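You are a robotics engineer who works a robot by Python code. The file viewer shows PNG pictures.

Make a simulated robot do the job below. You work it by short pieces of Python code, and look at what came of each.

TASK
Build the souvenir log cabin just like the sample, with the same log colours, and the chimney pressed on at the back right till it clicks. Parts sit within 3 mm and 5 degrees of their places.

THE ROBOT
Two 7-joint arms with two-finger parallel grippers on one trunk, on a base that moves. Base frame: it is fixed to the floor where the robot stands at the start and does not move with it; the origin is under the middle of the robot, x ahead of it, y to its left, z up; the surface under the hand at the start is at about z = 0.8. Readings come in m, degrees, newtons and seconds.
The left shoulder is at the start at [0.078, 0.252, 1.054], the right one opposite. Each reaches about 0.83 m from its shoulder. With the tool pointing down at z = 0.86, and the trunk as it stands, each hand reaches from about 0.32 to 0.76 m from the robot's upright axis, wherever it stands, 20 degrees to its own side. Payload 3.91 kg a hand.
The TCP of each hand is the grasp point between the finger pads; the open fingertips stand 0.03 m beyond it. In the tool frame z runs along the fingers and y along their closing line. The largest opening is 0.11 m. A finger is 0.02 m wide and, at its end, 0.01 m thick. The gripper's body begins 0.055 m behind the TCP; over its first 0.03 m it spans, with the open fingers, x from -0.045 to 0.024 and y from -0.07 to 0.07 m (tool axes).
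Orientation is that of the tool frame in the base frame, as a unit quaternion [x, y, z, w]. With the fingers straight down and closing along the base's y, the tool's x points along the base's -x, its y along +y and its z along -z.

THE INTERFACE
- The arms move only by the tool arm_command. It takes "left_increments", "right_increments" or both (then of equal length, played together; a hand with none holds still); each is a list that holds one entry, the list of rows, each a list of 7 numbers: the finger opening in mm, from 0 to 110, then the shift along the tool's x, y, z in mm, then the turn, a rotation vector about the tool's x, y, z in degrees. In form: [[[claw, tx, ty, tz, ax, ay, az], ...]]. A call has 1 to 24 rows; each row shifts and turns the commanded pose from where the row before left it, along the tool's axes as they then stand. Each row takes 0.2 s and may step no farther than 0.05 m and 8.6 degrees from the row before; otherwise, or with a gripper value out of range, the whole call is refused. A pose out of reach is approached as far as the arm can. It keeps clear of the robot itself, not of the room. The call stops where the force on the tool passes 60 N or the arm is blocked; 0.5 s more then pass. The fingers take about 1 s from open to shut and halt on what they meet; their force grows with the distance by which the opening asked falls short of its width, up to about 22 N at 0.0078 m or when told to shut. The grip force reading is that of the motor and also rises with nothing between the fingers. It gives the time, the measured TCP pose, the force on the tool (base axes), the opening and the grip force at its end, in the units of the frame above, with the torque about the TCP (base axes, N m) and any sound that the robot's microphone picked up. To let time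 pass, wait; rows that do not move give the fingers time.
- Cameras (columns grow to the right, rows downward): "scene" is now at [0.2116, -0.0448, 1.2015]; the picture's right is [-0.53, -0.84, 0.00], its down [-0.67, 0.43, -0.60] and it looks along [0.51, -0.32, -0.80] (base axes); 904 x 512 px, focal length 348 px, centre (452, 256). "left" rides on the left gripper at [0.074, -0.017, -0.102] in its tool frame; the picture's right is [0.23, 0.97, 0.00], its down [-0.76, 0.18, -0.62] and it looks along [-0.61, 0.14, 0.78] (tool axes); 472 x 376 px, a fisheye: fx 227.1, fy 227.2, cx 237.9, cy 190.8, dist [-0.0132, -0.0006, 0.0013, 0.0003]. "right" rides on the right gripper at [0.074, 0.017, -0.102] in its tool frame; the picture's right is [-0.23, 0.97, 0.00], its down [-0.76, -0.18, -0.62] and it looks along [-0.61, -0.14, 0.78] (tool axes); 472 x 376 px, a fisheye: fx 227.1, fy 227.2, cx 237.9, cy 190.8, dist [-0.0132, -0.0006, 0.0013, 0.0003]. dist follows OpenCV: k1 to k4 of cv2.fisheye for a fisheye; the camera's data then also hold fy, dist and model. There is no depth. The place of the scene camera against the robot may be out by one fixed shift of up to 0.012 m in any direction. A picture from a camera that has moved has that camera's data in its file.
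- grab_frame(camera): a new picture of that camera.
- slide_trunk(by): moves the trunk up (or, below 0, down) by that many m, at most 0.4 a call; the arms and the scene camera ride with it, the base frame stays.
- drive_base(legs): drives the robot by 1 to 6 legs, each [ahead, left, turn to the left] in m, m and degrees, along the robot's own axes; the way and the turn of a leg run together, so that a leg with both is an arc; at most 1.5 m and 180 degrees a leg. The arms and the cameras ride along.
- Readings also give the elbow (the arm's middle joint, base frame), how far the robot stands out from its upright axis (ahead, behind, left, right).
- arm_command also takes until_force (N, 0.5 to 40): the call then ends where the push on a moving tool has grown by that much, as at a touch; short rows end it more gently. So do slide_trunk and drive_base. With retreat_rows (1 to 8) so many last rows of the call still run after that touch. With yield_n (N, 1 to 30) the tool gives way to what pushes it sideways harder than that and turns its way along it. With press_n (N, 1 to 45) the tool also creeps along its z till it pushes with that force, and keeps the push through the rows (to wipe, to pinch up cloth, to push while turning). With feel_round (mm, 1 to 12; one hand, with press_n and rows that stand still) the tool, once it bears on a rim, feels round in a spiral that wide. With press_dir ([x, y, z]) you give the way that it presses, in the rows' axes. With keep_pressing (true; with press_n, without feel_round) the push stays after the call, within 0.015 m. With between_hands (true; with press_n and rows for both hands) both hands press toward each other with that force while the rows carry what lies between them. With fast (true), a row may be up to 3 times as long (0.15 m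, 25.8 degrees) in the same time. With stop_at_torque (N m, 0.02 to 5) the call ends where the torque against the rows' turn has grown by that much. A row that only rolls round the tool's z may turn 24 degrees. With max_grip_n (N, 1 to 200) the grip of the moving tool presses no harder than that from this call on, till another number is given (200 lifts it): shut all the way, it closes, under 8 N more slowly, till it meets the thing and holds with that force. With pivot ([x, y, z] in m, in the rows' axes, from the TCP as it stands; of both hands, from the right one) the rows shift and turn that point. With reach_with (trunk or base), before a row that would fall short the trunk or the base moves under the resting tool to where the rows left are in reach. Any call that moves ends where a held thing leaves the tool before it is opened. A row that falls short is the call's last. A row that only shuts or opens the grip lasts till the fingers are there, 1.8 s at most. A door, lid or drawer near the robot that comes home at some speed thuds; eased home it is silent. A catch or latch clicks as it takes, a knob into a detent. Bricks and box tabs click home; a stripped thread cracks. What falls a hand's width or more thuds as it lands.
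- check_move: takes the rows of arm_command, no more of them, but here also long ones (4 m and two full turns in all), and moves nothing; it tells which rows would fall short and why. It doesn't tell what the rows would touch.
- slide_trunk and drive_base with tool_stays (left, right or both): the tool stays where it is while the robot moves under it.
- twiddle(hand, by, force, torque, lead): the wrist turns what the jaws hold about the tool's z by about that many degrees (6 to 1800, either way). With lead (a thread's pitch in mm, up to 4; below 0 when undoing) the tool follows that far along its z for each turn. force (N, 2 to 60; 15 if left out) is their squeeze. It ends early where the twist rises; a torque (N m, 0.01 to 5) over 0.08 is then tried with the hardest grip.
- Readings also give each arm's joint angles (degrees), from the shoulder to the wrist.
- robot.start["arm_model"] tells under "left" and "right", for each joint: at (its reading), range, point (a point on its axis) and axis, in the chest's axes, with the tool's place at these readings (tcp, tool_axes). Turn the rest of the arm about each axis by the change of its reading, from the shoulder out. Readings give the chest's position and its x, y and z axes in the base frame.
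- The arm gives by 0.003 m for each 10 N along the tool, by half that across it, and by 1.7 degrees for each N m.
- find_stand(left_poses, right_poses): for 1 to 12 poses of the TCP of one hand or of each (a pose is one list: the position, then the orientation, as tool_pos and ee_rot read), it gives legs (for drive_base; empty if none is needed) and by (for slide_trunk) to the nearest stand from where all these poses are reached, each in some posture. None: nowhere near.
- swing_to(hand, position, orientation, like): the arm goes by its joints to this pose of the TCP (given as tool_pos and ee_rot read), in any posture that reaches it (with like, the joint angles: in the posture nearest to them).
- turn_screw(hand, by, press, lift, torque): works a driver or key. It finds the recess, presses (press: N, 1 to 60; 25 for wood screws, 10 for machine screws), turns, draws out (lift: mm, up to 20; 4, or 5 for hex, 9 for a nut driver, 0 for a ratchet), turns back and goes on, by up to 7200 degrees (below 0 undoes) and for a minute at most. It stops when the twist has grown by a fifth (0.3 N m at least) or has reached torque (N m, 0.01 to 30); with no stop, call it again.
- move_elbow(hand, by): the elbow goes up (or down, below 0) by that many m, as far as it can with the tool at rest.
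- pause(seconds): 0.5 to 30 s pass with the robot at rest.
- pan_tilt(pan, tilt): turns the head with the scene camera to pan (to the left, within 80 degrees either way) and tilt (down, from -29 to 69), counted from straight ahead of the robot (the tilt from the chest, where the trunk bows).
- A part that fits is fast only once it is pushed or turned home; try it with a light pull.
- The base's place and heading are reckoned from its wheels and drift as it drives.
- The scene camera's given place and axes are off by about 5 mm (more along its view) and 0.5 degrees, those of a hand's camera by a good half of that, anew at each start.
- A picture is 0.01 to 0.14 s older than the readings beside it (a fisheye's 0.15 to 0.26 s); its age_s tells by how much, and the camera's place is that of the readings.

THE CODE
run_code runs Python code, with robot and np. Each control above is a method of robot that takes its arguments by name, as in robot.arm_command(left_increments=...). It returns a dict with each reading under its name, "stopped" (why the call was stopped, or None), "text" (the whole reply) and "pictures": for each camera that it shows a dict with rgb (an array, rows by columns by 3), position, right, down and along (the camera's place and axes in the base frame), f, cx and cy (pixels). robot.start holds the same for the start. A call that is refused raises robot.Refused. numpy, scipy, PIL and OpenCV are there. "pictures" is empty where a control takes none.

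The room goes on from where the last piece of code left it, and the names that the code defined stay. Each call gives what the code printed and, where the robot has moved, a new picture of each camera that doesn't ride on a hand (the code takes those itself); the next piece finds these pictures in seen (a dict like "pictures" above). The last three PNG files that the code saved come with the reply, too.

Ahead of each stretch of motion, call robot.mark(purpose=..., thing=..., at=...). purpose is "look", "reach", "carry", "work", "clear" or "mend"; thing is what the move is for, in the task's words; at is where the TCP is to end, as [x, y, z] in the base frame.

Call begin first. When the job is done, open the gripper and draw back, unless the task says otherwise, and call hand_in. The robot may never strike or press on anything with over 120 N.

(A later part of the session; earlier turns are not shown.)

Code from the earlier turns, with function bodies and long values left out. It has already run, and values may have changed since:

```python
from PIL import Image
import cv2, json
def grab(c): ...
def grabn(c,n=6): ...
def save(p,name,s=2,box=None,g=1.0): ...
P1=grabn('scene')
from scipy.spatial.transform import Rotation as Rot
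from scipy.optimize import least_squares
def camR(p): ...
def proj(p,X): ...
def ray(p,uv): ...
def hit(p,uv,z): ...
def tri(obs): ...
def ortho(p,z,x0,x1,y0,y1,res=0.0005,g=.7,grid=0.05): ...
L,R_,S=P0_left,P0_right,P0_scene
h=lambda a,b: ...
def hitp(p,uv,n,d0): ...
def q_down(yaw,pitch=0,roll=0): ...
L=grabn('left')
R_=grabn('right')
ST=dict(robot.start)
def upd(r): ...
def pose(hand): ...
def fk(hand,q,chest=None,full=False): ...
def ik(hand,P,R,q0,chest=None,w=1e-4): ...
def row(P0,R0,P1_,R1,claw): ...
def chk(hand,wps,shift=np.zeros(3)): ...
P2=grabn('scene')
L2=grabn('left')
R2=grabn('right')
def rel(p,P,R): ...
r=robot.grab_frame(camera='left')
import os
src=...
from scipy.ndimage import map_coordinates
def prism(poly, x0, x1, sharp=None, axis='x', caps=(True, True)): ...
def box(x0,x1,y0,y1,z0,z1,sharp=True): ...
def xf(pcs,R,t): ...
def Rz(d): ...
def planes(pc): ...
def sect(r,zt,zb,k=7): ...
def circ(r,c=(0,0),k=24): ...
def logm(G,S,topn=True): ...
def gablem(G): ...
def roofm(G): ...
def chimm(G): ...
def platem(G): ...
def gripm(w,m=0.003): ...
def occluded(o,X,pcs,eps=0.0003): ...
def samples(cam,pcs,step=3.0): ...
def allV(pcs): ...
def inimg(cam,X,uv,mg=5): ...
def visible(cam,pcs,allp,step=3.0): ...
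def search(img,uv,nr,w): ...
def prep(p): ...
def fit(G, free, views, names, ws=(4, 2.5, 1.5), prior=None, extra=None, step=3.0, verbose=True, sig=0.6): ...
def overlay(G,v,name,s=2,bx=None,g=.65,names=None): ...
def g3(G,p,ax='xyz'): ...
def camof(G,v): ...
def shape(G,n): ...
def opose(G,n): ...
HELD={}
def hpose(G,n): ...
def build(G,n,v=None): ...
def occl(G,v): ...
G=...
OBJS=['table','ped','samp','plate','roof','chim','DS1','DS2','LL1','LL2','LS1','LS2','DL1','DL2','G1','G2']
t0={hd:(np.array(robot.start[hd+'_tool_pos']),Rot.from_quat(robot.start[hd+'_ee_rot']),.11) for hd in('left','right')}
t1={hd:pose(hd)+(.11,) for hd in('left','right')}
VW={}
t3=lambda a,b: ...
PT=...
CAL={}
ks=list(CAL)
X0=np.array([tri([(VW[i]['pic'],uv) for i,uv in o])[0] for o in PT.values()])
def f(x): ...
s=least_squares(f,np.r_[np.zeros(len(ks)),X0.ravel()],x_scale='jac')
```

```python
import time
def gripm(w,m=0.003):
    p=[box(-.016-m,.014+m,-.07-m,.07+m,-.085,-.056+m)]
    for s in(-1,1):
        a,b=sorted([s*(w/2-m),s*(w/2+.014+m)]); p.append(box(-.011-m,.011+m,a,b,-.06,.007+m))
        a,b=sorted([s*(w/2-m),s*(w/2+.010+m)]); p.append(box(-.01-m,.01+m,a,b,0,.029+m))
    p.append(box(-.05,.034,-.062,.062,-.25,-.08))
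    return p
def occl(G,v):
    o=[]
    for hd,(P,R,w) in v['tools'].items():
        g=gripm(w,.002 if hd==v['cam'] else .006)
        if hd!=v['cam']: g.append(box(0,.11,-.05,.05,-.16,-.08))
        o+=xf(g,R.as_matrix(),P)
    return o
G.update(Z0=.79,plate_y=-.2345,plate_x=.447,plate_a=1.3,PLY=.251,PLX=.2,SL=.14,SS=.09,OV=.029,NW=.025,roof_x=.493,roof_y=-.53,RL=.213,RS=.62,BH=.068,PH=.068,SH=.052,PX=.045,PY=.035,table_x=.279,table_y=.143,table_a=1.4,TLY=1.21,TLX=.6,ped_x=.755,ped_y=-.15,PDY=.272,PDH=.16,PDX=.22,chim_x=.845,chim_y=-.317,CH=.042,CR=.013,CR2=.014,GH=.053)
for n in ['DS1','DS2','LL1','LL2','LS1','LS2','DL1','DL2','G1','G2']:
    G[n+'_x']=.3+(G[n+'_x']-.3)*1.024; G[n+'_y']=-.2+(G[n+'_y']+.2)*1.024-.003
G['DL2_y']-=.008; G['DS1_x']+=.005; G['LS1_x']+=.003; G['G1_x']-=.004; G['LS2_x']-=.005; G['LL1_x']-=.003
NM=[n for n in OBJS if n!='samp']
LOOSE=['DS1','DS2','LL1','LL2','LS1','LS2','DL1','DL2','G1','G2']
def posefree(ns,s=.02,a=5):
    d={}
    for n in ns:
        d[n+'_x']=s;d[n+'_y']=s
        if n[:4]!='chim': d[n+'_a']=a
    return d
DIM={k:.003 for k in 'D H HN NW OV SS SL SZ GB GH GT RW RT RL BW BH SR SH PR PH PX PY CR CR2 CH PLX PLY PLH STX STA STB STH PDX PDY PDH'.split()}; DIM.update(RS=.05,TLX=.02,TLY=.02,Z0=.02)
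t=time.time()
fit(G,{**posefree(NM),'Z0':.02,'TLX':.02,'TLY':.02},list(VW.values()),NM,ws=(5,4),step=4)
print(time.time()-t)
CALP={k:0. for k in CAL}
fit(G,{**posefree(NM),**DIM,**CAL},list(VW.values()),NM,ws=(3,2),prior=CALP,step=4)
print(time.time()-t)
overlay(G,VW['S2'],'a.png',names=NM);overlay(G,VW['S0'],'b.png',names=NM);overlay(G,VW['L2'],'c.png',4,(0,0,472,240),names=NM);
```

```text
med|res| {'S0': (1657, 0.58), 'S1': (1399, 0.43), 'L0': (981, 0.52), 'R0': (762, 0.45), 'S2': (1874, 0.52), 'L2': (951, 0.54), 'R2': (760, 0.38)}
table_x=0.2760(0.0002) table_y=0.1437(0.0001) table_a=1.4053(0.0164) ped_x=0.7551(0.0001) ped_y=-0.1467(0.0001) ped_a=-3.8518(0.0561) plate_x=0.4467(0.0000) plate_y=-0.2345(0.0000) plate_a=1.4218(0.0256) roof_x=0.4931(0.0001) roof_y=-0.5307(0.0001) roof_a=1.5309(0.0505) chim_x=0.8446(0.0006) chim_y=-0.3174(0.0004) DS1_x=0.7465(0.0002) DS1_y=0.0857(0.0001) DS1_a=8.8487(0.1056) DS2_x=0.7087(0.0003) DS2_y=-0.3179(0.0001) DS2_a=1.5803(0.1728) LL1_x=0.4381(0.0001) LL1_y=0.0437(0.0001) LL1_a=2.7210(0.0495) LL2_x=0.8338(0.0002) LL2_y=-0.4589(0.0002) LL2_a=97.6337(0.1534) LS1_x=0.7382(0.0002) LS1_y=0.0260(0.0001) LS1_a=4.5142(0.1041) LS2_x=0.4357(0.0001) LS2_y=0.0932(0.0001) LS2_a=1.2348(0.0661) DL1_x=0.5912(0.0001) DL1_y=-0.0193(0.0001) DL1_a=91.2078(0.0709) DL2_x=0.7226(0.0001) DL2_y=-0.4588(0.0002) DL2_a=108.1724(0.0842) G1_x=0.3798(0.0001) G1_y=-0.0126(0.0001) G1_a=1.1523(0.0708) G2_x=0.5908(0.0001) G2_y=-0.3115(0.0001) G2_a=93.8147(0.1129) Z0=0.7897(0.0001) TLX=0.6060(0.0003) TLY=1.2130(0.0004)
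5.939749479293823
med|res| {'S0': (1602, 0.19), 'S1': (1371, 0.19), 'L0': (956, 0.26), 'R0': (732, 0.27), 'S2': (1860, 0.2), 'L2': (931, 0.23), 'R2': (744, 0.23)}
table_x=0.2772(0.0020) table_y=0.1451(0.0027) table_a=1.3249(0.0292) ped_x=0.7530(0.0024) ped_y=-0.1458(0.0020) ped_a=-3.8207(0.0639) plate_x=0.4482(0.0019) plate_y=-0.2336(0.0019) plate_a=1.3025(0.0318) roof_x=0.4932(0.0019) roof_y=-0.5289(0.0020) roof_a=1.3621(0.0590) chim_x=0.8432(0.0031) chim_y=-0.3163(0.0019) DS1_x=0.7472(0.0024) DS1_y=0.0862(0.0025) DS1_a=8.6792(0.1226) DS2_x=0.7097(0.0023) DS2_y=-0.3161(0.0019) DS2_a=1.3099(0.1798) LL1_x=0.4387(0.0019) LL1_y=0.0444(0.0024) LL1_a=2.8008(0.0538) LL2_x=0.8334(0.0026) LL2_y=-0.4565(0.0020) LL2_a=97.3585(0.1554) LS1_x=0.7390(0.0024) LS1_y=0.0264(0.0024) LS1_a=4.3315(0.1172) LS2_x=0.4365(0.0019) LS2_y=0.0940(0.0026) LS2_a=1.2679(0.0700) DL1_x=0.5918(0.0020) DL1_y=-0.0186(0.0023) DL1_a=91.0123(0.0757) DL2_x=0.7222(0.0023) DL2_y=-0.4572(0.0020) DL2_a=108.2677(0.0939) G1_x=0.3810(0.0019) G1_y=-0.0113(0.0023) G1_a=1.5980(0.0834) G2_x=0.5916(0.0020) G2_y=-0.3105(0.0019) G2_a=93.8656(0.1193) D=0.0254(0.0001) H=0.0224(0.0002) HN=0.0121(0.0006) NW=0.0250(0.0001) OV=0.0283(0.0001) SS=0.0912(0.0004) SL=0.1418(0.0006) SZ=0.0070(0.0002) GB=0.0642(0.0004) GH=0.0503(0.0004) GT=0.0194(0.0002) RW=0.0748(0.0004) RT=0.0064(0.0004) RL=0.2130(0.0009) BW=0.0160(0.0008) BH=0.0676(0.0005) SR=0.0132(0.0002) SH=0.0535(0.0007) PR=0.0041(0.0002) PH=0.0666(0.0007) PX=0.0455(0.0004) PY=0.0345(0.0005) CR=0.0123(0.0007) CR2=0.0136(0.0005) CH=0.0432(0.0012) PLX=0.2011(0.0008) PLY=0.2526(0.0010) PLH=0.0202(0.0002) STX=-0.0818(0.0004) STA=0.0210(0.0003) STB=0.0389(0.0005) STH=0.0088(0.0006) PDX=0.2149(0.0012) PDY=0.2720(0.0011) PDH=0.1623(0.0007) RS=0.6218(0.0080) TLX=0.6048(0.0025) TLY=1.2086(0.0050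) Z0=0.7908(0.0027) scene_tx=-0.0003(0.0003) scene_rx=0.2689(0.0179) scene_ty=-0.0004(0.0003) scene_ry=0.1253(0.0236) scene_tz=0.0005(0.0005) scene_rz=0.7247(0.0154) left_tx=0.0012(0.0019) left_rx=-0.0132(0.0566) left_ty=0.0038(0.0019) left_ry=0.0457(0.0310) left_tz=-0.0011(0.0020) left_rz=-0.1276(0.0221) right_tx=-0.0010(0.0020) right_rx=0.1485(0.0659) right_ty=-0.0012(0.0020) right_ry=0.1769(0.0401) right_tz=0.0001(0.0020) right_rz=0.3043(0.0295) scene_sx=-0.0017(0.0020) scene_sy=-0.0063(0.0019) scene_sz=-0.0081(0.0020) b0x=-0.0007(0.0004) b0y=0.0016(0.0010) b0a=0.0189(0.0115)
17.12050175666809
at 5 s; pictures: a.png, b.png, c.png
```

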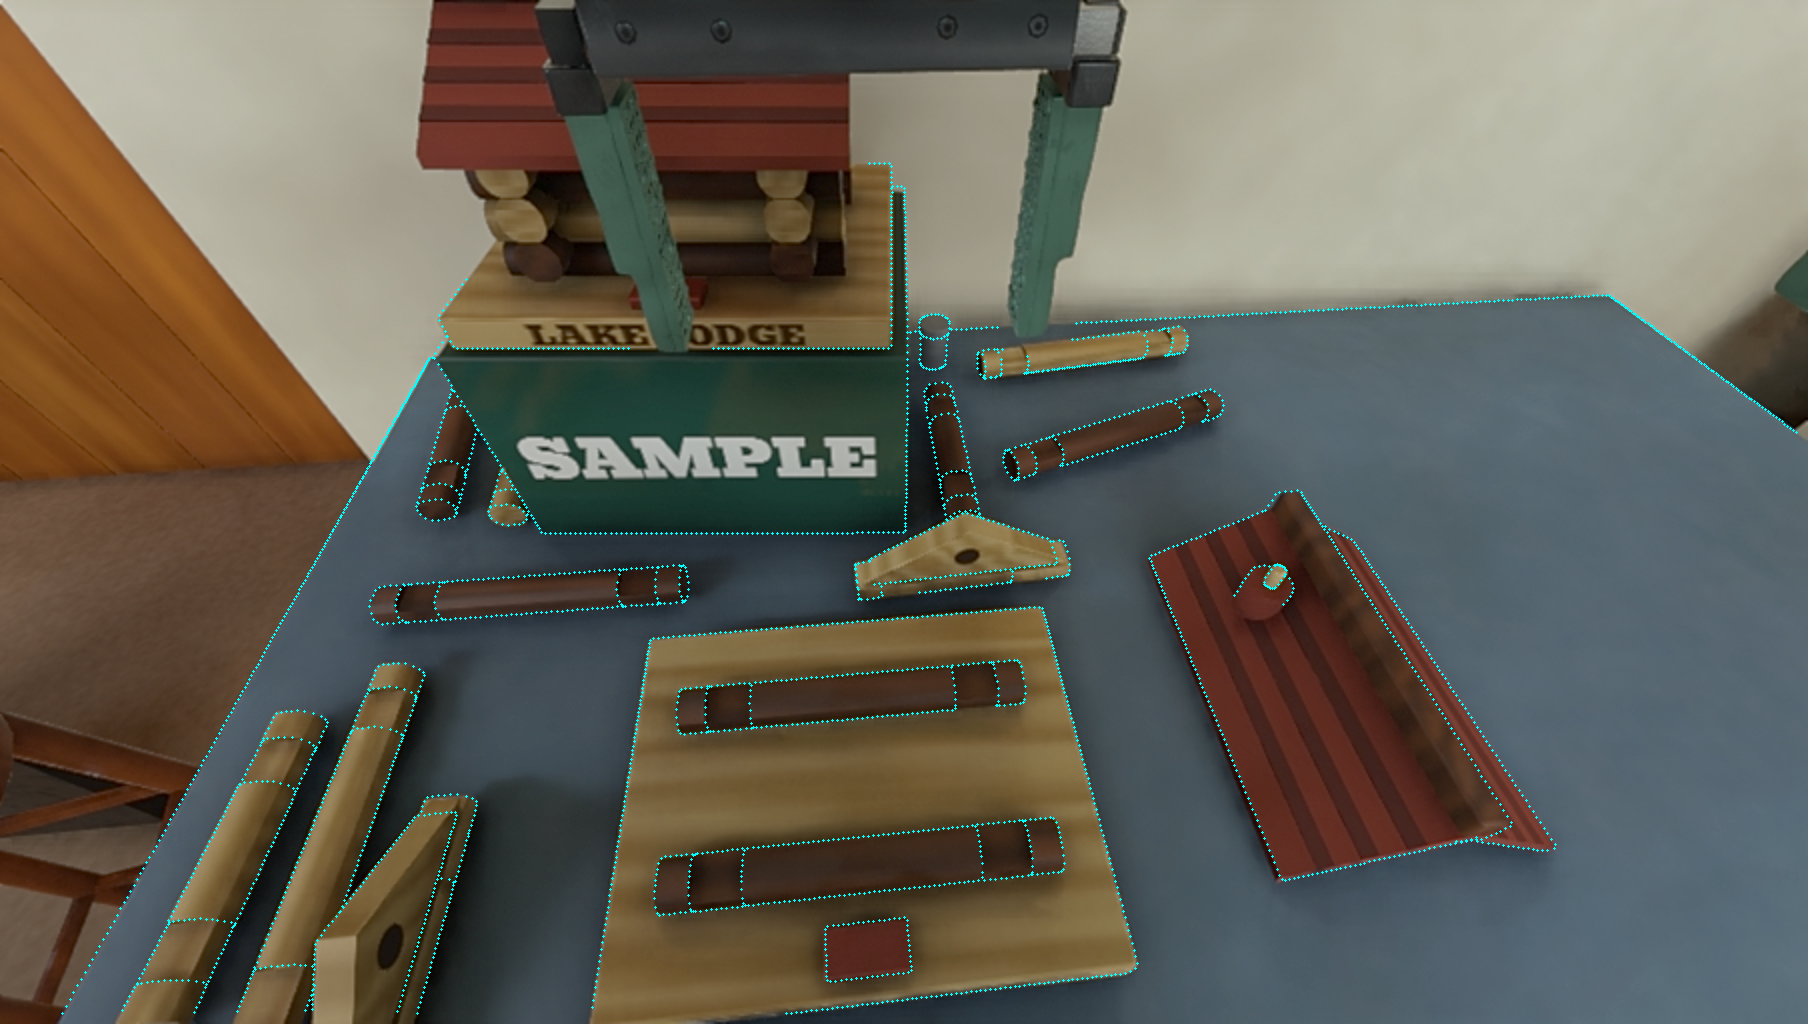

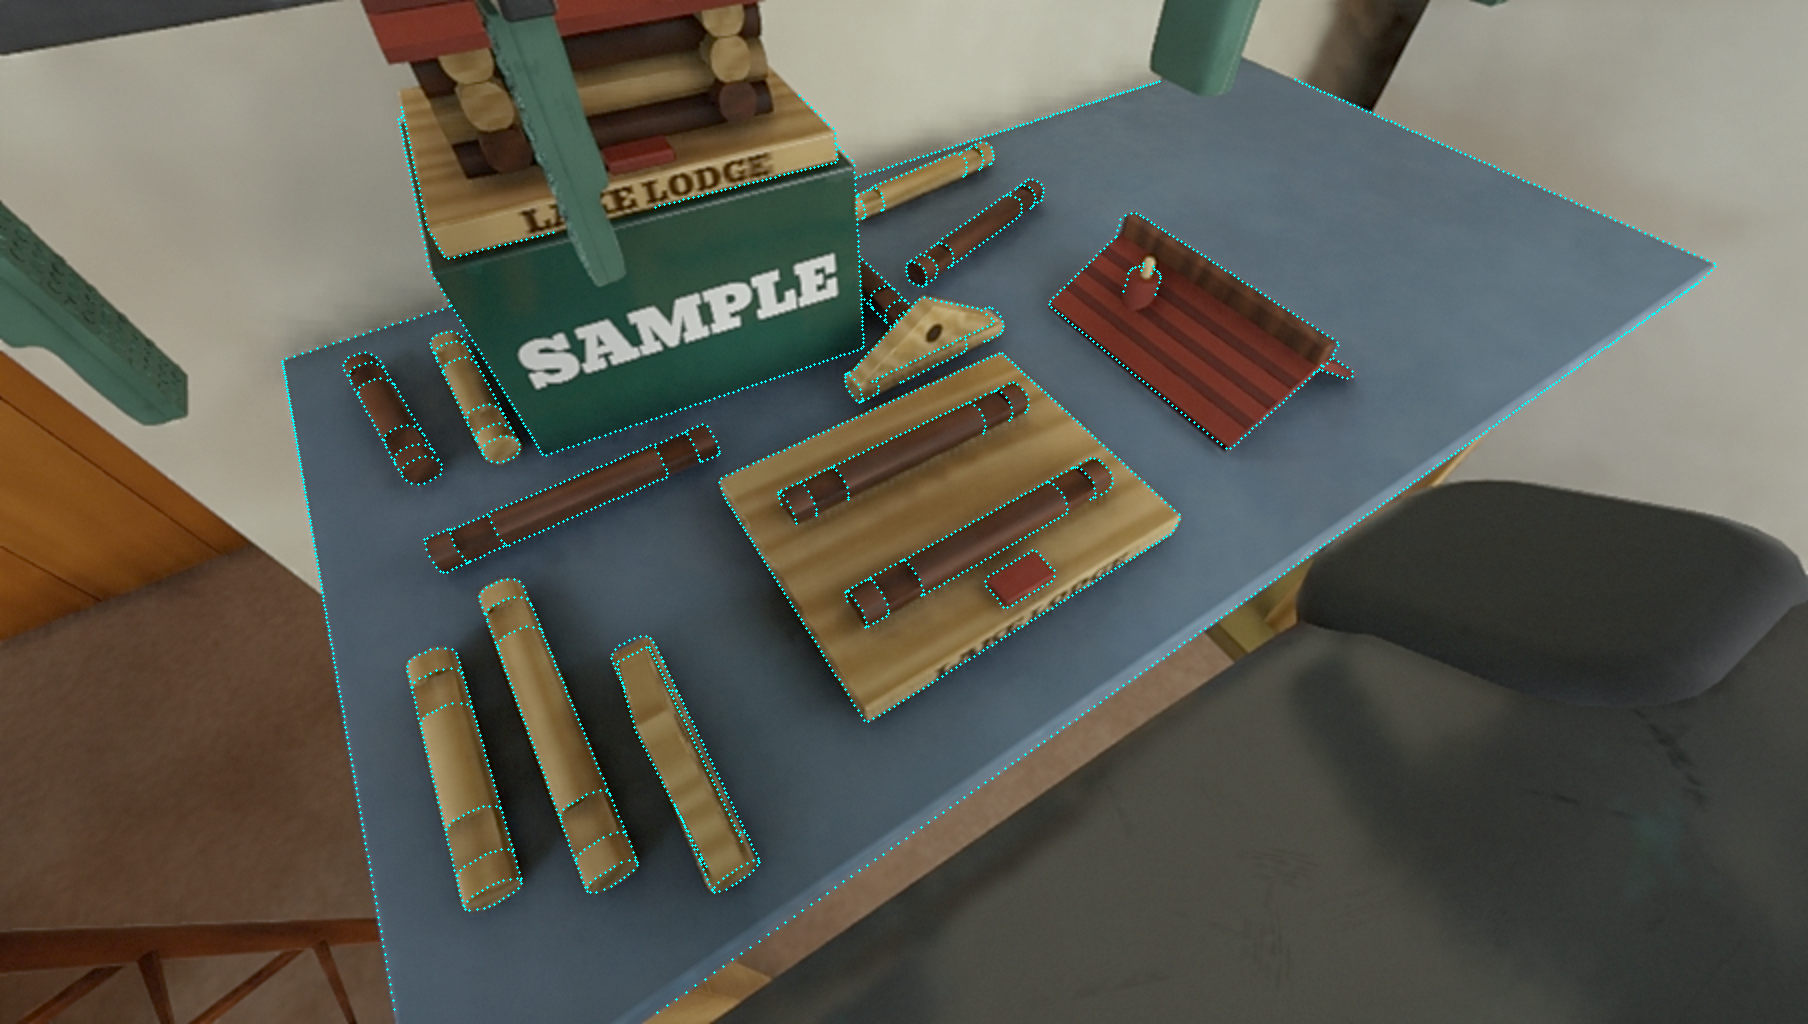

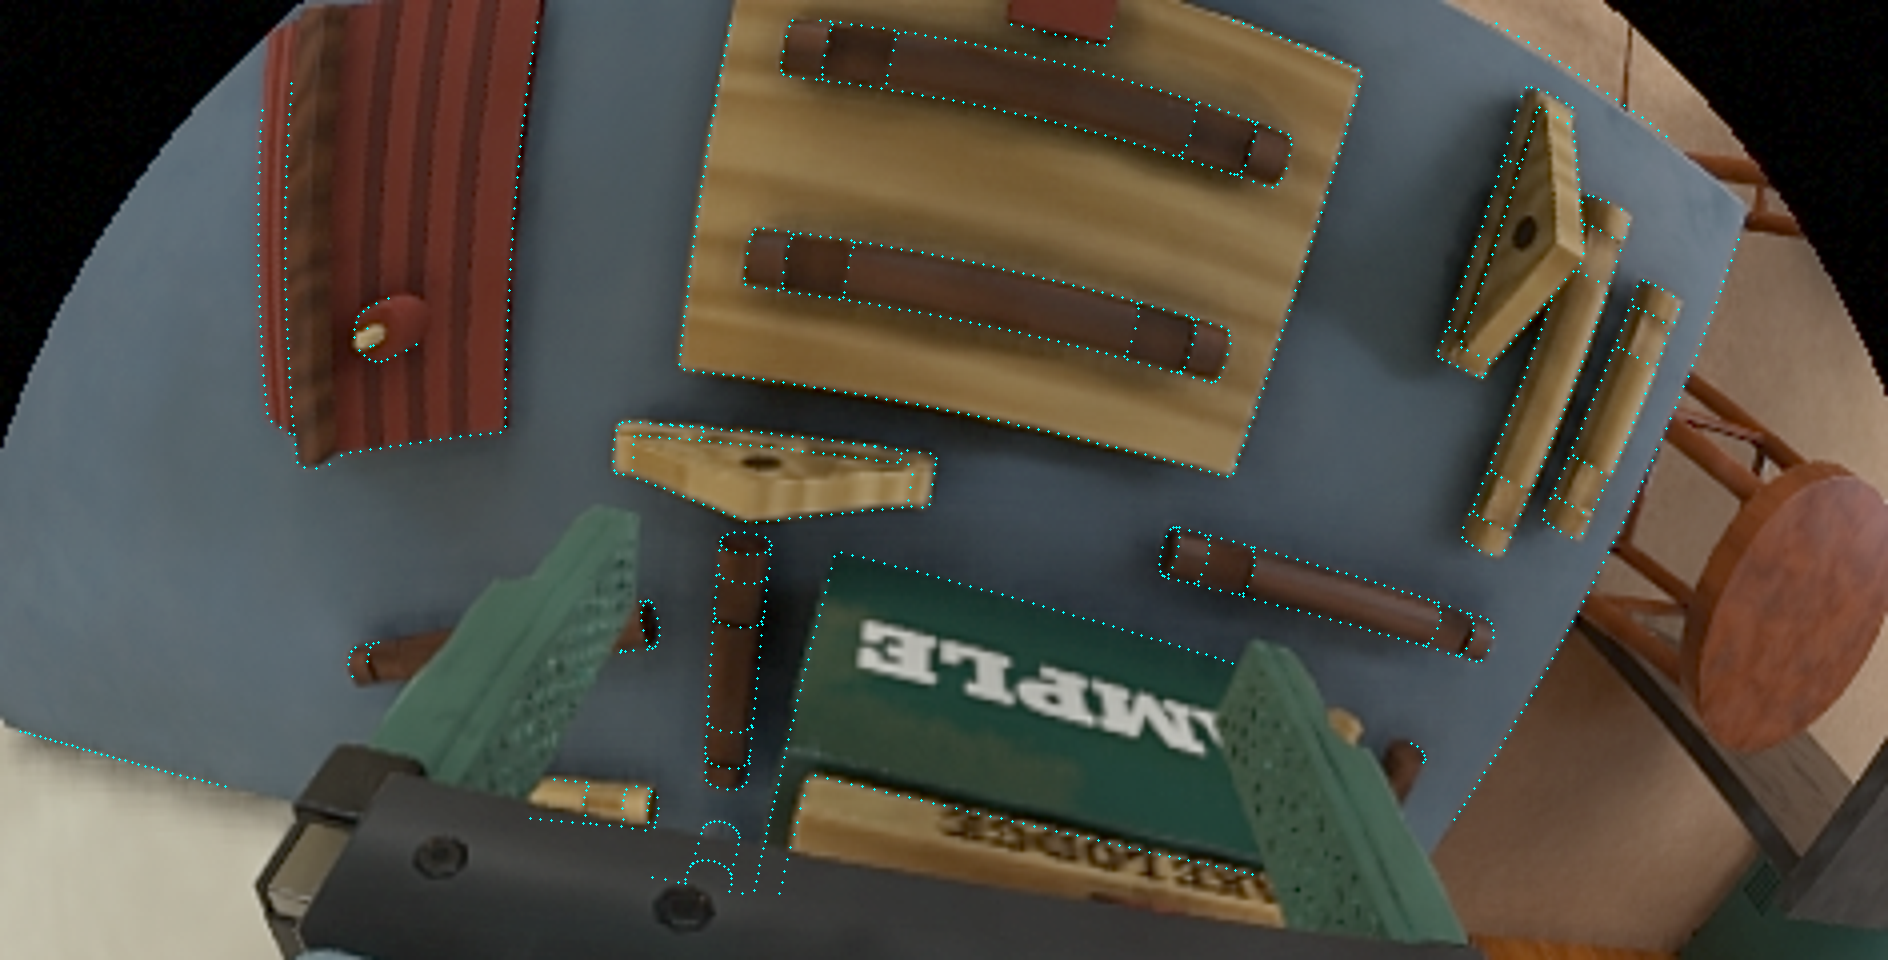

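```python
def crop(p,bx,s,g=.55):
    a=(255*(p['rgb']/255.)**g).astype(np.uint8); return np.array(Image.fromarray(a).crop(bx).resize((int((bx[2]-bx[0])*s),int((bx[3]-bx[1])*s)),Image.BICUBIC))
Image.fromarray(crop(L2,(70,115,390,275),6)).save('a.png')
Image.fromarray(crop(R2,(80,115,400,275),6)).save('b.png')
Image.fromarray(crop(P2,(260,0,580,190),6)).save('c.png')
```

```text
at 5 s; pictures: a.png, b.png, c.png
```

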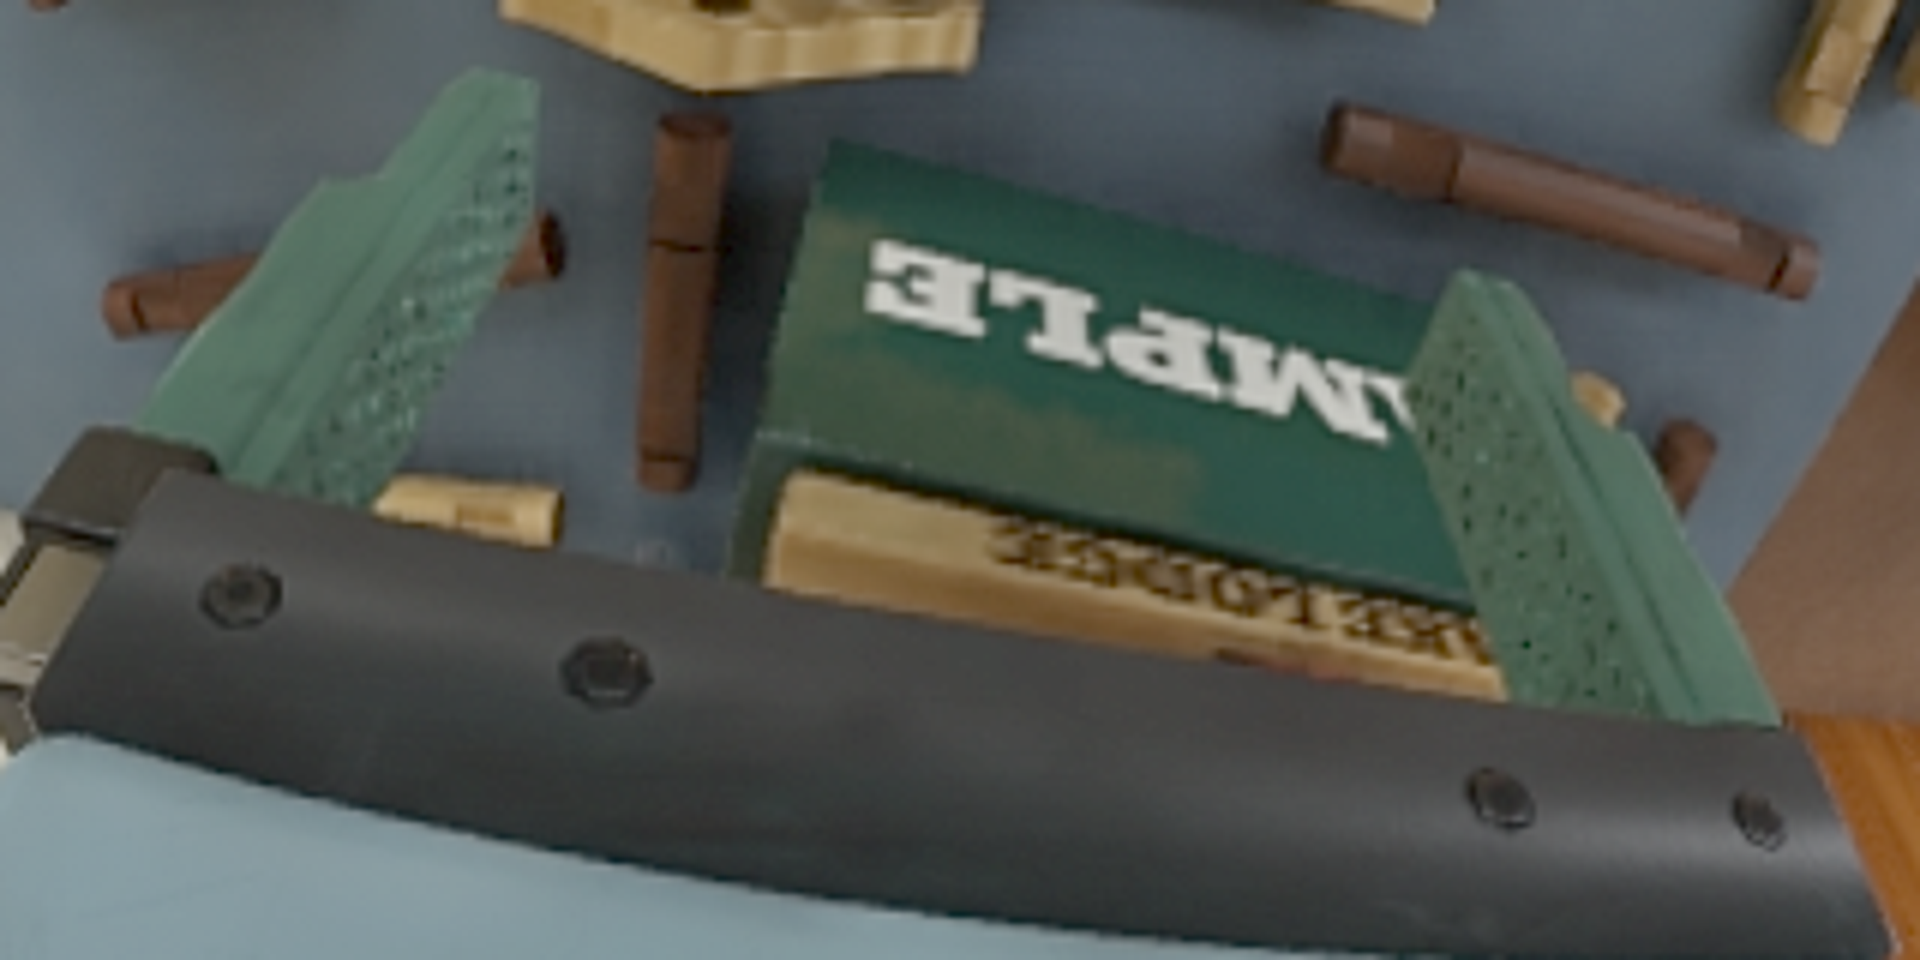

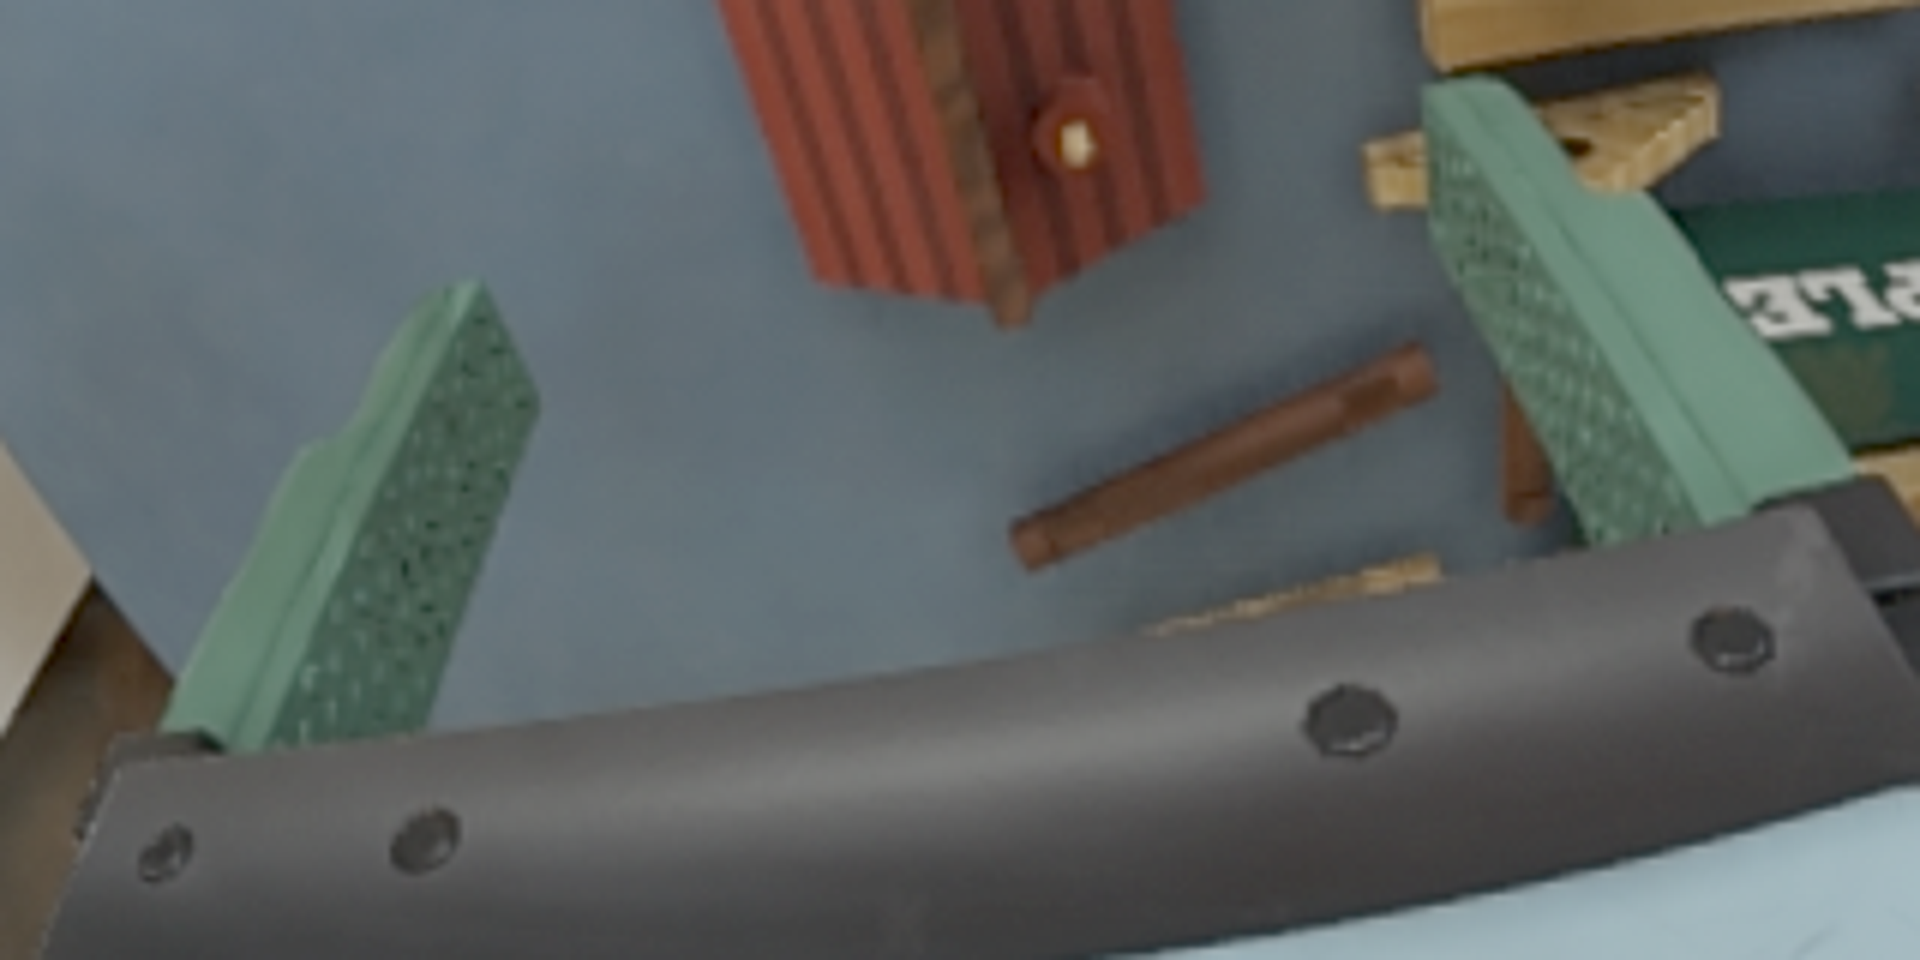

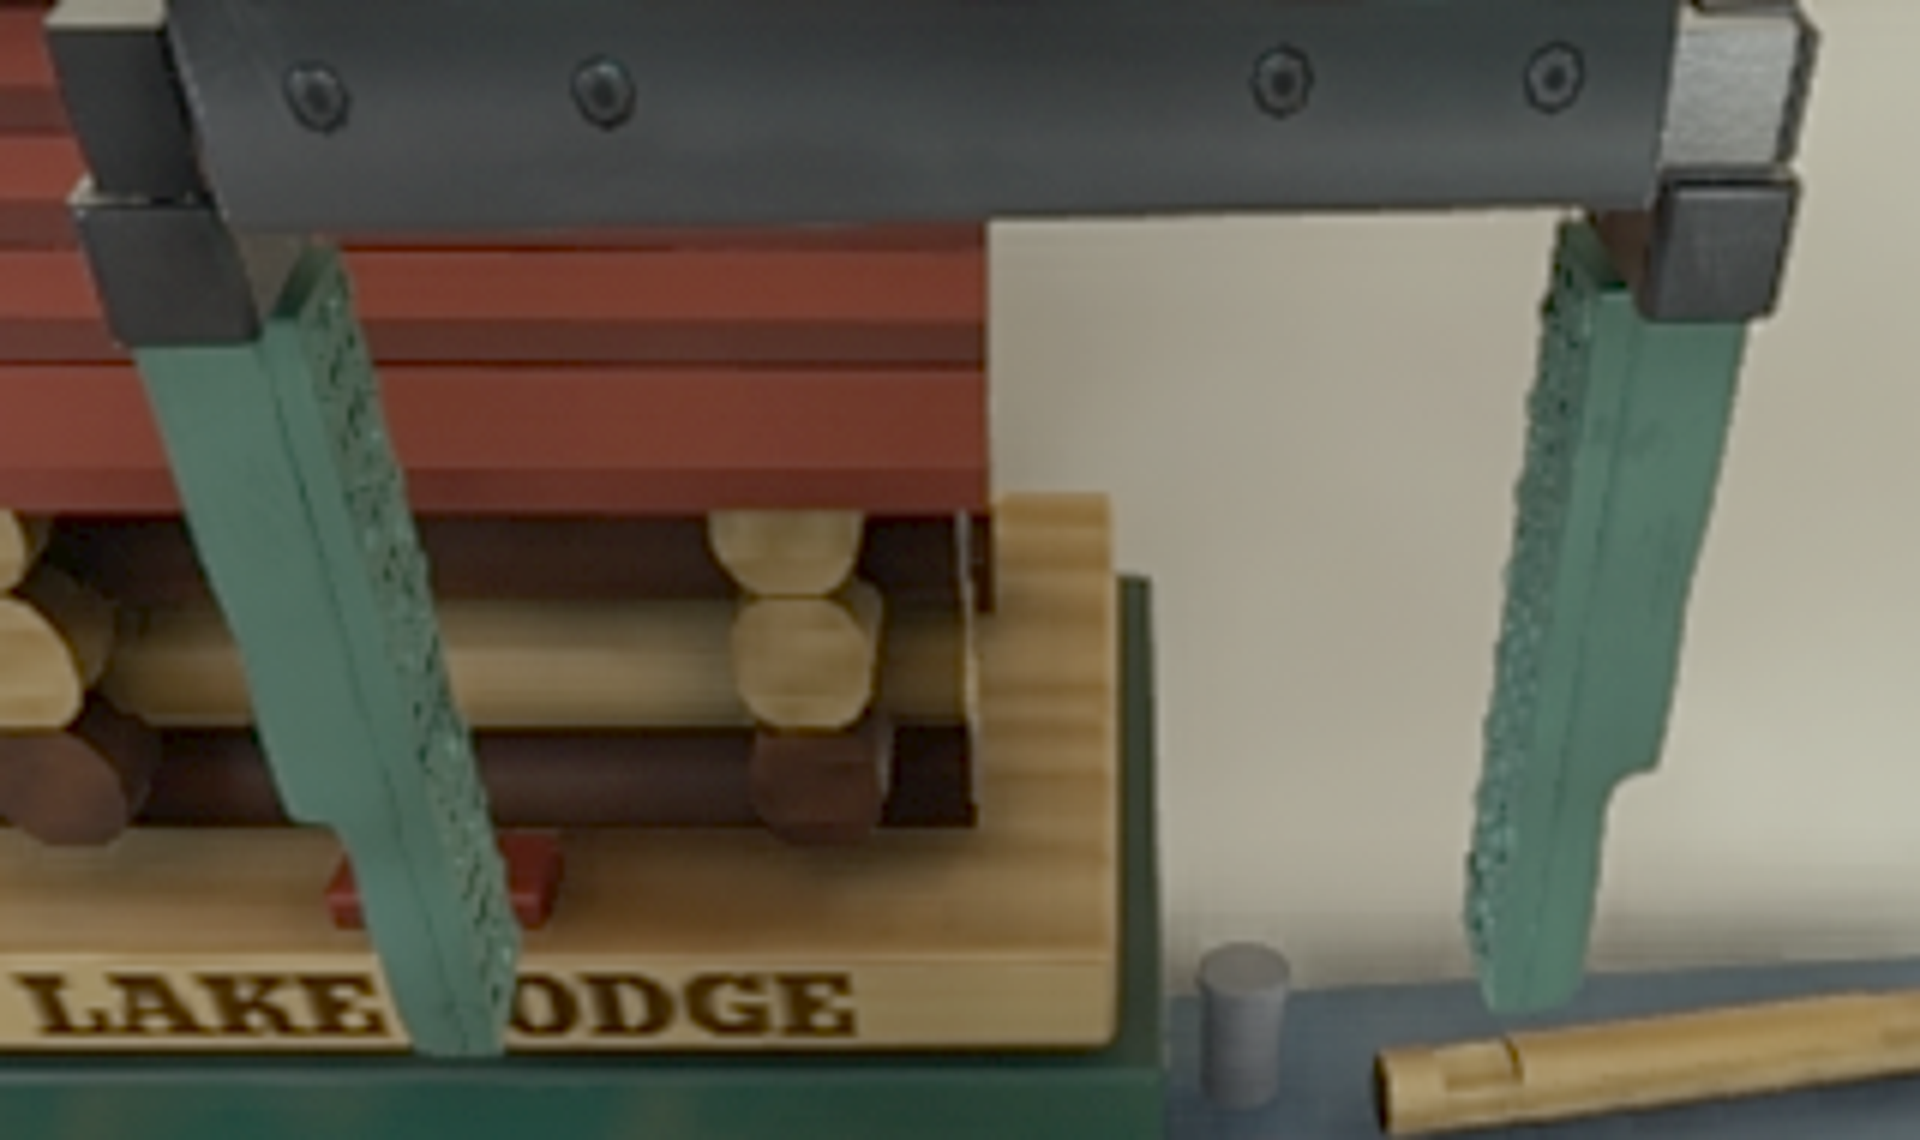

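```python
def orth(M): U,_,Vt=np.linalg.svd(np.array(M)); return U@Vt
EXT={'left':(np.array([.0738,-.0174,-.1025]),orth([[.2273,.9738,0],[-.7615,.178,-.623],[-.607,.141,.782]])),'right':(np.array([.0738,.0174,-.1025]),orth([[-.2273,.9738,0],[-.7615,-.178,-.623],[-.607,-.141,.782]]))}
def fuse(hd,st,pic=None):
    global ST
    keep=ST; ST=st
    try: Pf,Rf=fk(hd,st[hd+'_joint angles']); Pr,Rr=pose(hd)
    finally: ST=keep
    Ps=[Pf,Pr];Rs=[orth(Rf),Rr.as_matrix()];w=[1/.6**2,1/.8**2]
    if pic is not None:
        Rc=camR(pic).T@EXT[hd][1]; Ps.append(pic['position']-Rc@EXT[hd][0]); Rs.append(orth(Rc)); w.append(1/.4**2)
    w=np.array(w)/sum(w); P=w@np.array(Ps); R=Rot.from_matrix(np.array(Rs)).mean()
    return P,R,(np.array(Ps)-P)*1000
def toolof(G,v,hd):
    P,R,w=v['tools'][hd]; i='v'+v['stop']+hd[0]; R=R.as_matrix()
    if i+'tx' in G: return P+g3(G,i+'t'),Rot.from_rotvec(g3(G,i+'r'),degrees=True).as_matrix()@R
    return P,R
def basefix(G,v,pos,R):
    b='b%d'%v['base']
    if b+'x' in G:
        Rb=Rz(G[b+'a']); c0=np.array([.45,-.23,0]); return Rb@(pos-c0)+c0+g3(G,b),Rb@R
    return pos,R
def camof(G,v):
    p=v['pic']; c=v['cam']
    if c=='scene':
        Rc=camR(p); pos=np.array(p['position'],float)+g3(G,'scene_s'); i='v'+v['id']
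        if i+'tx' in G: pos=pos+g3(G,i+'t'); Rc=Rc@Rot.from_rotvec(g3(G,i+'r'),degrees=True).as_matrix().T
    else:
        P,R=toolof(G,v,c); pos=P+R@EXT[c][0]; Rc=EXT[c][1]@R.T
    pos=pos+g3(G,c+'_t')@Rc; Rc=Rot.from_rotvec(g3(G,c+'_r'),degrees=True).as_matrix()@Rc
    pos,Rt=basefix(G,v,pos,Rc.T); Rc=Rt.T
    return dict(p,position=pos,right=Rc[0],down=Rc[1],along=Rc[2])
_build=build
def build(G,n,v=None):
    if n[0]=='h':
        R,t=hpose(G,n); P,Rt=basefix(G,v,*toolof(G,v,HELD[n][0])); return xf(shape(G,n[1:]),Rt@R,Rt@t+P)
    return _build(G,n,v)
for hd,a,b in [('left',L,L2),('right',R_,R2)]:
    t0[hd]=fuse(hd,robot.start,a)[:2]+(.11,); t1[hd]=fuse(hd,ST,b)[:2]+(.11,)
for i,v in VW.items(): v['stop']='0' if v['base']==0 else '2'
def cp(x0,y0,l): return [(x0+a/6,y0+b/6) for a,b in l]
# order: screws y=-A,-B,+B,+A ; tip corners (y-,x+),(y-,x-),(y+,x+),(y+,x-)
GO=[('L2','left',cp(70,115,[(241,594),(606,673),(1500,798),(1758,821),(541,82),(535,205),(1459,266),(1405,382)])),
('R2','right',cp(80,115,[(166,853),(425,840),(1351,721),(1732,640),(481,278),(543,406),(1423,86),(1427,232)])),
('S2','left',cp(260,0,[(1555,77),(1282,81),(604,93),(319,96),(1487,1014),(1462,918),(503,1056),(523,952)])),
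('S1','left',[h(704,389),h(621,401),h(390,433),h(282,448)])]
G.update(kA=.047,kB=.026,kx=.02,kz=-.07,fx=.009,fz=.03,fy=.055)
def gpts(G): return np.array([[G['kx'],y,G['kz']] for y in(-G['kA'],-G['kB'],G['kB'],G['kA'])]+[[sx*G['fx'],sy*G['fy'],G['fz']] for sy in(-1,1) for sx in(1,-1)])
def gres(H,det=False):
    out=[]
    for i,hd,uv in GO:
        v=VW[i]; P,R=basefix(H,v,*toolof(H,v,hd)); r=proj(camof(H,v),gpts(H)[:len(uv)]@R.T+P)-np.array(uv)
        if det: print(i,r.round(1).tolist())
        out.append((r/np.array([.35]*4+[.8]*4)[:len(uv),None]).ravel())
    return np.concatenate(out)
GRP=dict(kA=.01,kB=.01,kx=.01,kz=.01,fx=.001,fz=.0015,fy=.0004)
def vfree(views,st=.0004,sr=.05):
    d={}
    for v in views:
        i='v'+(v['id'] if v['cam']=='scene' else v['stop']+v['cam'][0])
        for a in 'xyz': d[i+'t'+a]=st; d[i+'r'+a]=sr
    return d
VF=vfree(VW.values())
PRI={**CALP,**{k:0. for k in VF},'fx':.009,'fz':.03,'fy':.055}
t=time.time()
fit(G,{**posefree(NM),**DIM,**CAL,**GRP,**VF},list(VW.values()),NM,ws=(2,1.5),prior=PRI,step=4,extra=gres)
gres(G,True); print(time.time()-t)
```

```text
med|res| {'S0': (1572, 0.17), 'S1': (1338, 0.16), 'L0': (970, 0.21), 'R0': (715, 0.2), 'S2': (1792, 0.19), 'L2': (910, 0.18), 'R2': (726, 0.18)}
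table_x=0.2762(0.0009) table_y=0.1402(0.0009) table_a=1.3982(0.0728) ped_x=0.7472(0.0009) ped_y=-0.1474(0.0006) ped_a=-3.7074(0.0961) plate_x=0.4459(0.0006) plate_y=-0.2348(0.0004) plate_a=1.3878(0.0738) roof_x=0.4909(0.0007) roof_y=-0.5273(0.0005) roof_a=1.3170(0.0897) chim_x=0.8373(0.0019) chim_y=-0.3161(0.0007) DS1_x=0.7417(0.0010) DS1_y=0.0824(0.0009) DS1_a=8.7907(0.1515) DS2_x=0.7057(0.0009) DS2_y=-0.3161(0.0005) DS2_a=1.4488(0.2015) LL1_x=0.4360(0.0007) LL1_y=0.0405(0.0007) LL1_a=2.9370(0.0883) LL2_x=0.8280(0.0010) LL2_y=-0.4551(0.0007) LL2_a=97.4575(0.1777) LS1_x=0.7336(0.0010) LS1_y=0.0232(0.0008) LS1_a=4.3880(0.1419) LS2_x=0.4337(0.0008) LS2_y=0.0895(0.0008) LS2_a=1.4089(0.1011) DL1_x=0.5879(0.0008) DL1_y=-0.0216(0.0007) DL1_a=91.0833(0.1033) DL2_x=0.7176(0.0009) DL2_y=-0.4558(0.0005) DL2_a=108.3733(0.1202) G1_x=0.3792(0.0007) G1_y=-0.0144(0.0007) G1_a=1.5513(0.1154) G2_x=0.5880(0.0007) G2_y=-0.3105(0.0004) G2_a=93.9196(0.1405) D=0.0252(0.0001) H=0.0222(0.0002) HN=0.0123(0.0006) NW=0.0248(0.0001) OV=0.0280(0.0001) SS=0.0903(0.0002) SL=0.1405(0.0003) SZ=0.0070(0.0002) GB=0.0646(0.0003) GH=0.0511(0.0003) GT=0.0173(0.0002) RW=0.0740(0.0003) RT=0.0061(0.0004) RL=0.2112(0.0004) BW=0.0136(0.0006) BH=0.0672(0.0004) SR=0.0131(0.0002) SH=0.0527(0.0007) PR=0.0042(0.0002) PH=0.0655(0.0007) PX=0.0453(0.0004) PY=0.0341(0.0005) CR=0.0121(0.0007) CR2=0.0134(0.0005) CH=0.0430(0.0012) PLX=0.1995(0.0004) PLY=0.2503(0.0004) PLH=0.0197(0.0002) STX=-0.0811(0.0002) STA=0.0209(0.0003) STB=0.0382(0.0004) STH=0.0088(0.0006) PDX=0.2116(0.0009) PDY=0.2697(0.0005) PDH=0.1612(0.0004) RS=0.6256(0.0080) TLX=0.5993(0.0011) TLY=1.1964(0.0022) Z0=0.7970(0.0014) scene_tx=0.0006(0.0015) scene_rx=0.2141(0.0392) scene_ty=-0.0010(0.0013) scene_ry=0.2095(0.0579) scene_tz=-0.0008(0.0014) scene_rz=0.7561(0.0557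) left_tx=0.0011(0.0002) left_rx=0.1092(0.0579) left_ty=0.0017(0.0008) left_ry=0.0238(0.0580) left_tz=-0.0046(0.0011) left_rz=-0.0173(0.0542) right_tx=-0.0003(0.0002) right_rx=0.0467(0.0618) right_ty=-0.0000(0.0008) right_ry=0.0957(0.0611) right_tz=-0.0015(0.0011) right_rz=0.2875(0.0557) scene_sx=-0.0025(0.0013) scene_sy=-0.0070(0.0015) scene_sz=-0.0077(0.0020) b0x=0.0001(0.0005) b0y=-0.0003(0.0006) b0a=0.0218(0.0414) kA=0.0458(0.0001) kB=0.0252(0.0001) kx=0.0220(0.0004) kz=-0.0621(0.0012) fx=0.0092(0.0002) fz=0.0308(0.0012) fy=0.0551(0.0002) vS0tx=0.0001(0.0004) vS0rx=-0.0023(0.0322) vS0ty=-0.0000(0.0003) vS0ry=-0.0021(0.0341) vS0tz=-0.0004(0.0003) vS0rz=0.0033(0.0331) vS1tx=-0.0001(0.0004) vS1rx=-0.0057(0.0331) vS1ty=0.0001(0.0003) vS1ry=-0.0121(0.0339) vS1tz=-0.0000(0.0003) vS1rz=-0.0135(0.0332) v0ltx=-0.0001(0.0003) v0lrx=-0.0213(0.0344) v0lty=-0.0001(0.0003) v0lry=0.0242(0.0413) v0ltz=-0.0001(0.0003) v0lrz=-0.0020(0.0407) v0rtx=0.0000(0.0003) v0rrx=-0.0079(0.0399) v0rty=0.0001(0.0003) v0rry=-0.0146(0.0447) v0rtz=-0.0001(0.0003) v0rrz=0.0133(0.0415) vS2tx=-0.0000(0.0004) vS2rx=0.0036(0.0317) vS2ty=-0.0001(0.0004) vS2ry=0.0182(0.0336) vS2tz=0.0003(0.0003) vS2rz=0.0165(0.0396) v2ltx=0.0004(0.0003) v2lrx=0.0191(0.0338) v2lty=0.0003(0.0003) v2lry=-0.0049(0.0417) v2ltz=0.0002(0.0003) v2lrz=-0.0005(0.0410) v2rtx=-0.0003(0.0003) v2rrx=-0.0121(0.0399) v2rty=-0.0002(0.0003) v2rry=-0.0085(0.0446) v2rtz=-0.0000(0.0003) v2rrz=-0.0016(0.0415)
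L2 [[0.1, 0.1], [0.1, -0.2], [0.1, 0.1], [0.0, -0.4], [0.0, -1.0], [-0.3, 1.7], [0.0, -0.1], [-0.3, 0.4]]
R2 [[0.0, 0.1], [0.1, -0.0], [-0.0, 0.1], [-0.0, 0.1], [0.6, -0.3], [-0.3, -1.5], [-0.3, 0.1], [0.3, -0.5]]
S2 [[0.0, -0.1], [0.2, -0.0], [-0.0, -0.1], [-0.2, 0.1], [0.3, -0.7], [-0.2, 0.1], [-0.0, -0.9], [-0.0, 0.4]]
S1 [[0.1, 0.3], [-0.0, 0.0], [0.1, -0.1], [-0.0, -0.2]]
16.95845127105713
at 5 s; pictures: none, as the robot has not moved
```

```python
def cabin(G):
    p=platem(G); z=G['SZ']
    for k in range(1,6):
        for s in(-1,1):
            zz=G['SZ1']+(k-1)*G['CP']
            if k==5: p+=xf(gablem(G),np.eye(3),np.array([0,s*G['SL']/2,zz]))
            elif k%2: p+=xf(logm(G,G['SS']),np.eye(3),np.array([0,s*G['SL']/2,zz]))
            else: p+=xf(logm(G,G['SL']),Rz(90),np.array([s*G['SS']/2,0,zz]))
    p+=xf(roofm(G)+xf(chimm(G),np.eye(3),np.array([G['PX'],G['PY'],G['SH']+G['CG']])),Rz(-90),np.array([0,0,G['RZ']]))
    return p
_build2=build
def build(G,n,v=None):
    if n=='samp2': return xf(cabin(G)[1:],Rz(G['ped_a']),np.array([G['ped_x'],G['ped_y'],G['Z0']+G['PDH']+G['PLH']])+g3(G,'samp2_'))
    return _build2(G,n,v)
G.update(SZ1=.018,CP=.011,RZ=.067,CG=0.)
vs=[dict(VW[i],objs=['ped','samp2']) for i in('S0','S1','S2')]
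fit(G,dict(SZ1=.003,CP=.001,RZ=.005,CG=.003,samp2_x=.002,samp2_y=.002),vs,['samp2'],ws=(3,2,1.5),step=2)
a=overlay(G,vs[2],None,6,(200,0,480,190)); b=overlay(G,vs[1],None,6,(260,80,540,270))
Image.fromarray(a).save('a.png');Image.fromarray(b).save('b.png')
def TR(yaw,pitch=0,roll=0):
    # pitch>0: wrist leans to the camera's side (tool +x); roll>0: wrist leans to tool +y
    return Rot.from_euler('z',yaw,degrees=True)*Rot.from_quat([0,1,0,0])*Rot.from_euler('x',roll,degrees=True)*Rot.from_euler('y',-pitch,degrees=True)
print(TR(0,10,0).apply([0,0,-1]),TR(0,0,10).apply([0,0,-1]))
for q0 in ([100,15,70,70,-100,-100,-70],[100,15,70,70,-100,100,-70],[100,15,70,70,80,100,100],[100,15,70,70,80,-100,100]):
    q=q0; print(q0)
    for pos,R in [([.69,-.33,.90],TR(1,0,-16)),([.446,-.305,.87],TR(1,0,-16)),([.828,-.455,.83],TR(97,0,13)),([.49,-.234,.87],TR(91,0,13)),([.446,-.305,.92],TR(181)),([.49,-.527,.88],TR(181))]:
        q,e=ik('right',np.array(pos),R,q); print('  ',pos,q.round(0),round(e,4))
```

```text
med|res| {'S0': (344, 0.25), 'S1': (235, 0.27), 'S2': (511, 0.26)}
SZ1=0.0192(0.0002) CP=0.0119(0.0000) RZ=0.0699(0.0001) CG=0.0000(0.0004) samp2_x=-0.0013(0.0001) samp2_y=0.0001(0.0000)
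[-0.1736  0.      0.9848] [0.     0.1736 0.9848]
[100, 15, 70, 70, -100, -100, -70]
   [0.69, -0.33, 0.9] [ 146.  -22.  146.   52. -120.  -85.  -17.] 0.0513
   [0.446, -0.305, 0.87] [165. -22. 146. 137. -97. -82. -93.] 0.166
   [0.828, -0.455, 0.83] [ 129.  -15.  128.   35. -120.  -64. -111.] 0.0
   [0.49, -0.234, 0.87] [ 121.  -22.  146.    3. -133. -113.  -69.] 0.2277
   [0.446, -0.305, 0.92] [ 124.  -22.  146.    3. -136. -114. -159.] 0.2513
   [0.49, -0.527, 0.88] [ 158.  -22.  146.   93. -154.  -67. -171.] 0.182
[100, 15, 70, 70, -100, 100, -70]
   [0.69, -0.33, 0.9] [  96.   10.  -34.   76. -122.  114. -137.] 0.0
   [0.446, -0.305, 0.87] [  81.   24.  -47.  132. -107.  114.  -93.] 0.0
   [0.828, -0.455, 0.83] [ 143.   21. -146.   84. -124.   26. -171.] 0.1179
   [0.49, -0.234, 0.87] [ 158.    5. -122.  118.  -82.   54. -167.] 0.0
   [0.446, -0.305, 0.92] [ 169.    5. -146.  135. -163.    4. -171.] 0.1363
   [0.49, -0.527, 0.88] [ 169.  -17. -146.  143. -121.   49. -171.] 0.2449
[100, 15, 70, 70, 80, 100, 100]
   [0.69, -0.33, 0.9] [146. -22. 146.  52.  60.  85. 163.] 0.0513
   [0.446, -0.305, 0.87] [165. -22. 146. 137.  83.  82.  87.] 0.166
   [0.828, -0.455, 0.83] [129. -15. 128.  35.  60.  64.  68.] 0.0
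   [0.49, -0.234, 0.87] [122. -22. 146.   3.  47. 113. 111.] 0.2277
   [0.446, -0.305, 0.92] [124. -22. 146.   3.  44. 114.  21.] 0.2513
   [0.49, -0.527, 0.88] [169. -22. 146. 123.  62.  51. -68.] 0.0364
[100, 15, 70, 70, 80, -100, 100]
   [0.69, -0.33, 0.9] [  96.   10.  -34.   76.   58. -114.   43.] 0.0
   [0.446, -0.305, 0.87] [  82.   24.  -48.  132.   74. -113.   87.] 0.0
   [0.828, -0.455, 0.83] [112.  13. -65.  35.  63. -81. -78.] 0.0
   [0.49, -0.234, 0.87] [ 102.   11.  -71.  118.   64. -114.    4.] 0.0
   [0.446, -0.305, 0.92] [ 108.   23.  -64.  126.   90. -114.  -80.] 0.0
   [0.49, -0.527, 0.88] [  99.   65.  -59.  128.   88. -103. -120.] 0.0
at 5 s; pictures: a.png, b.png
```

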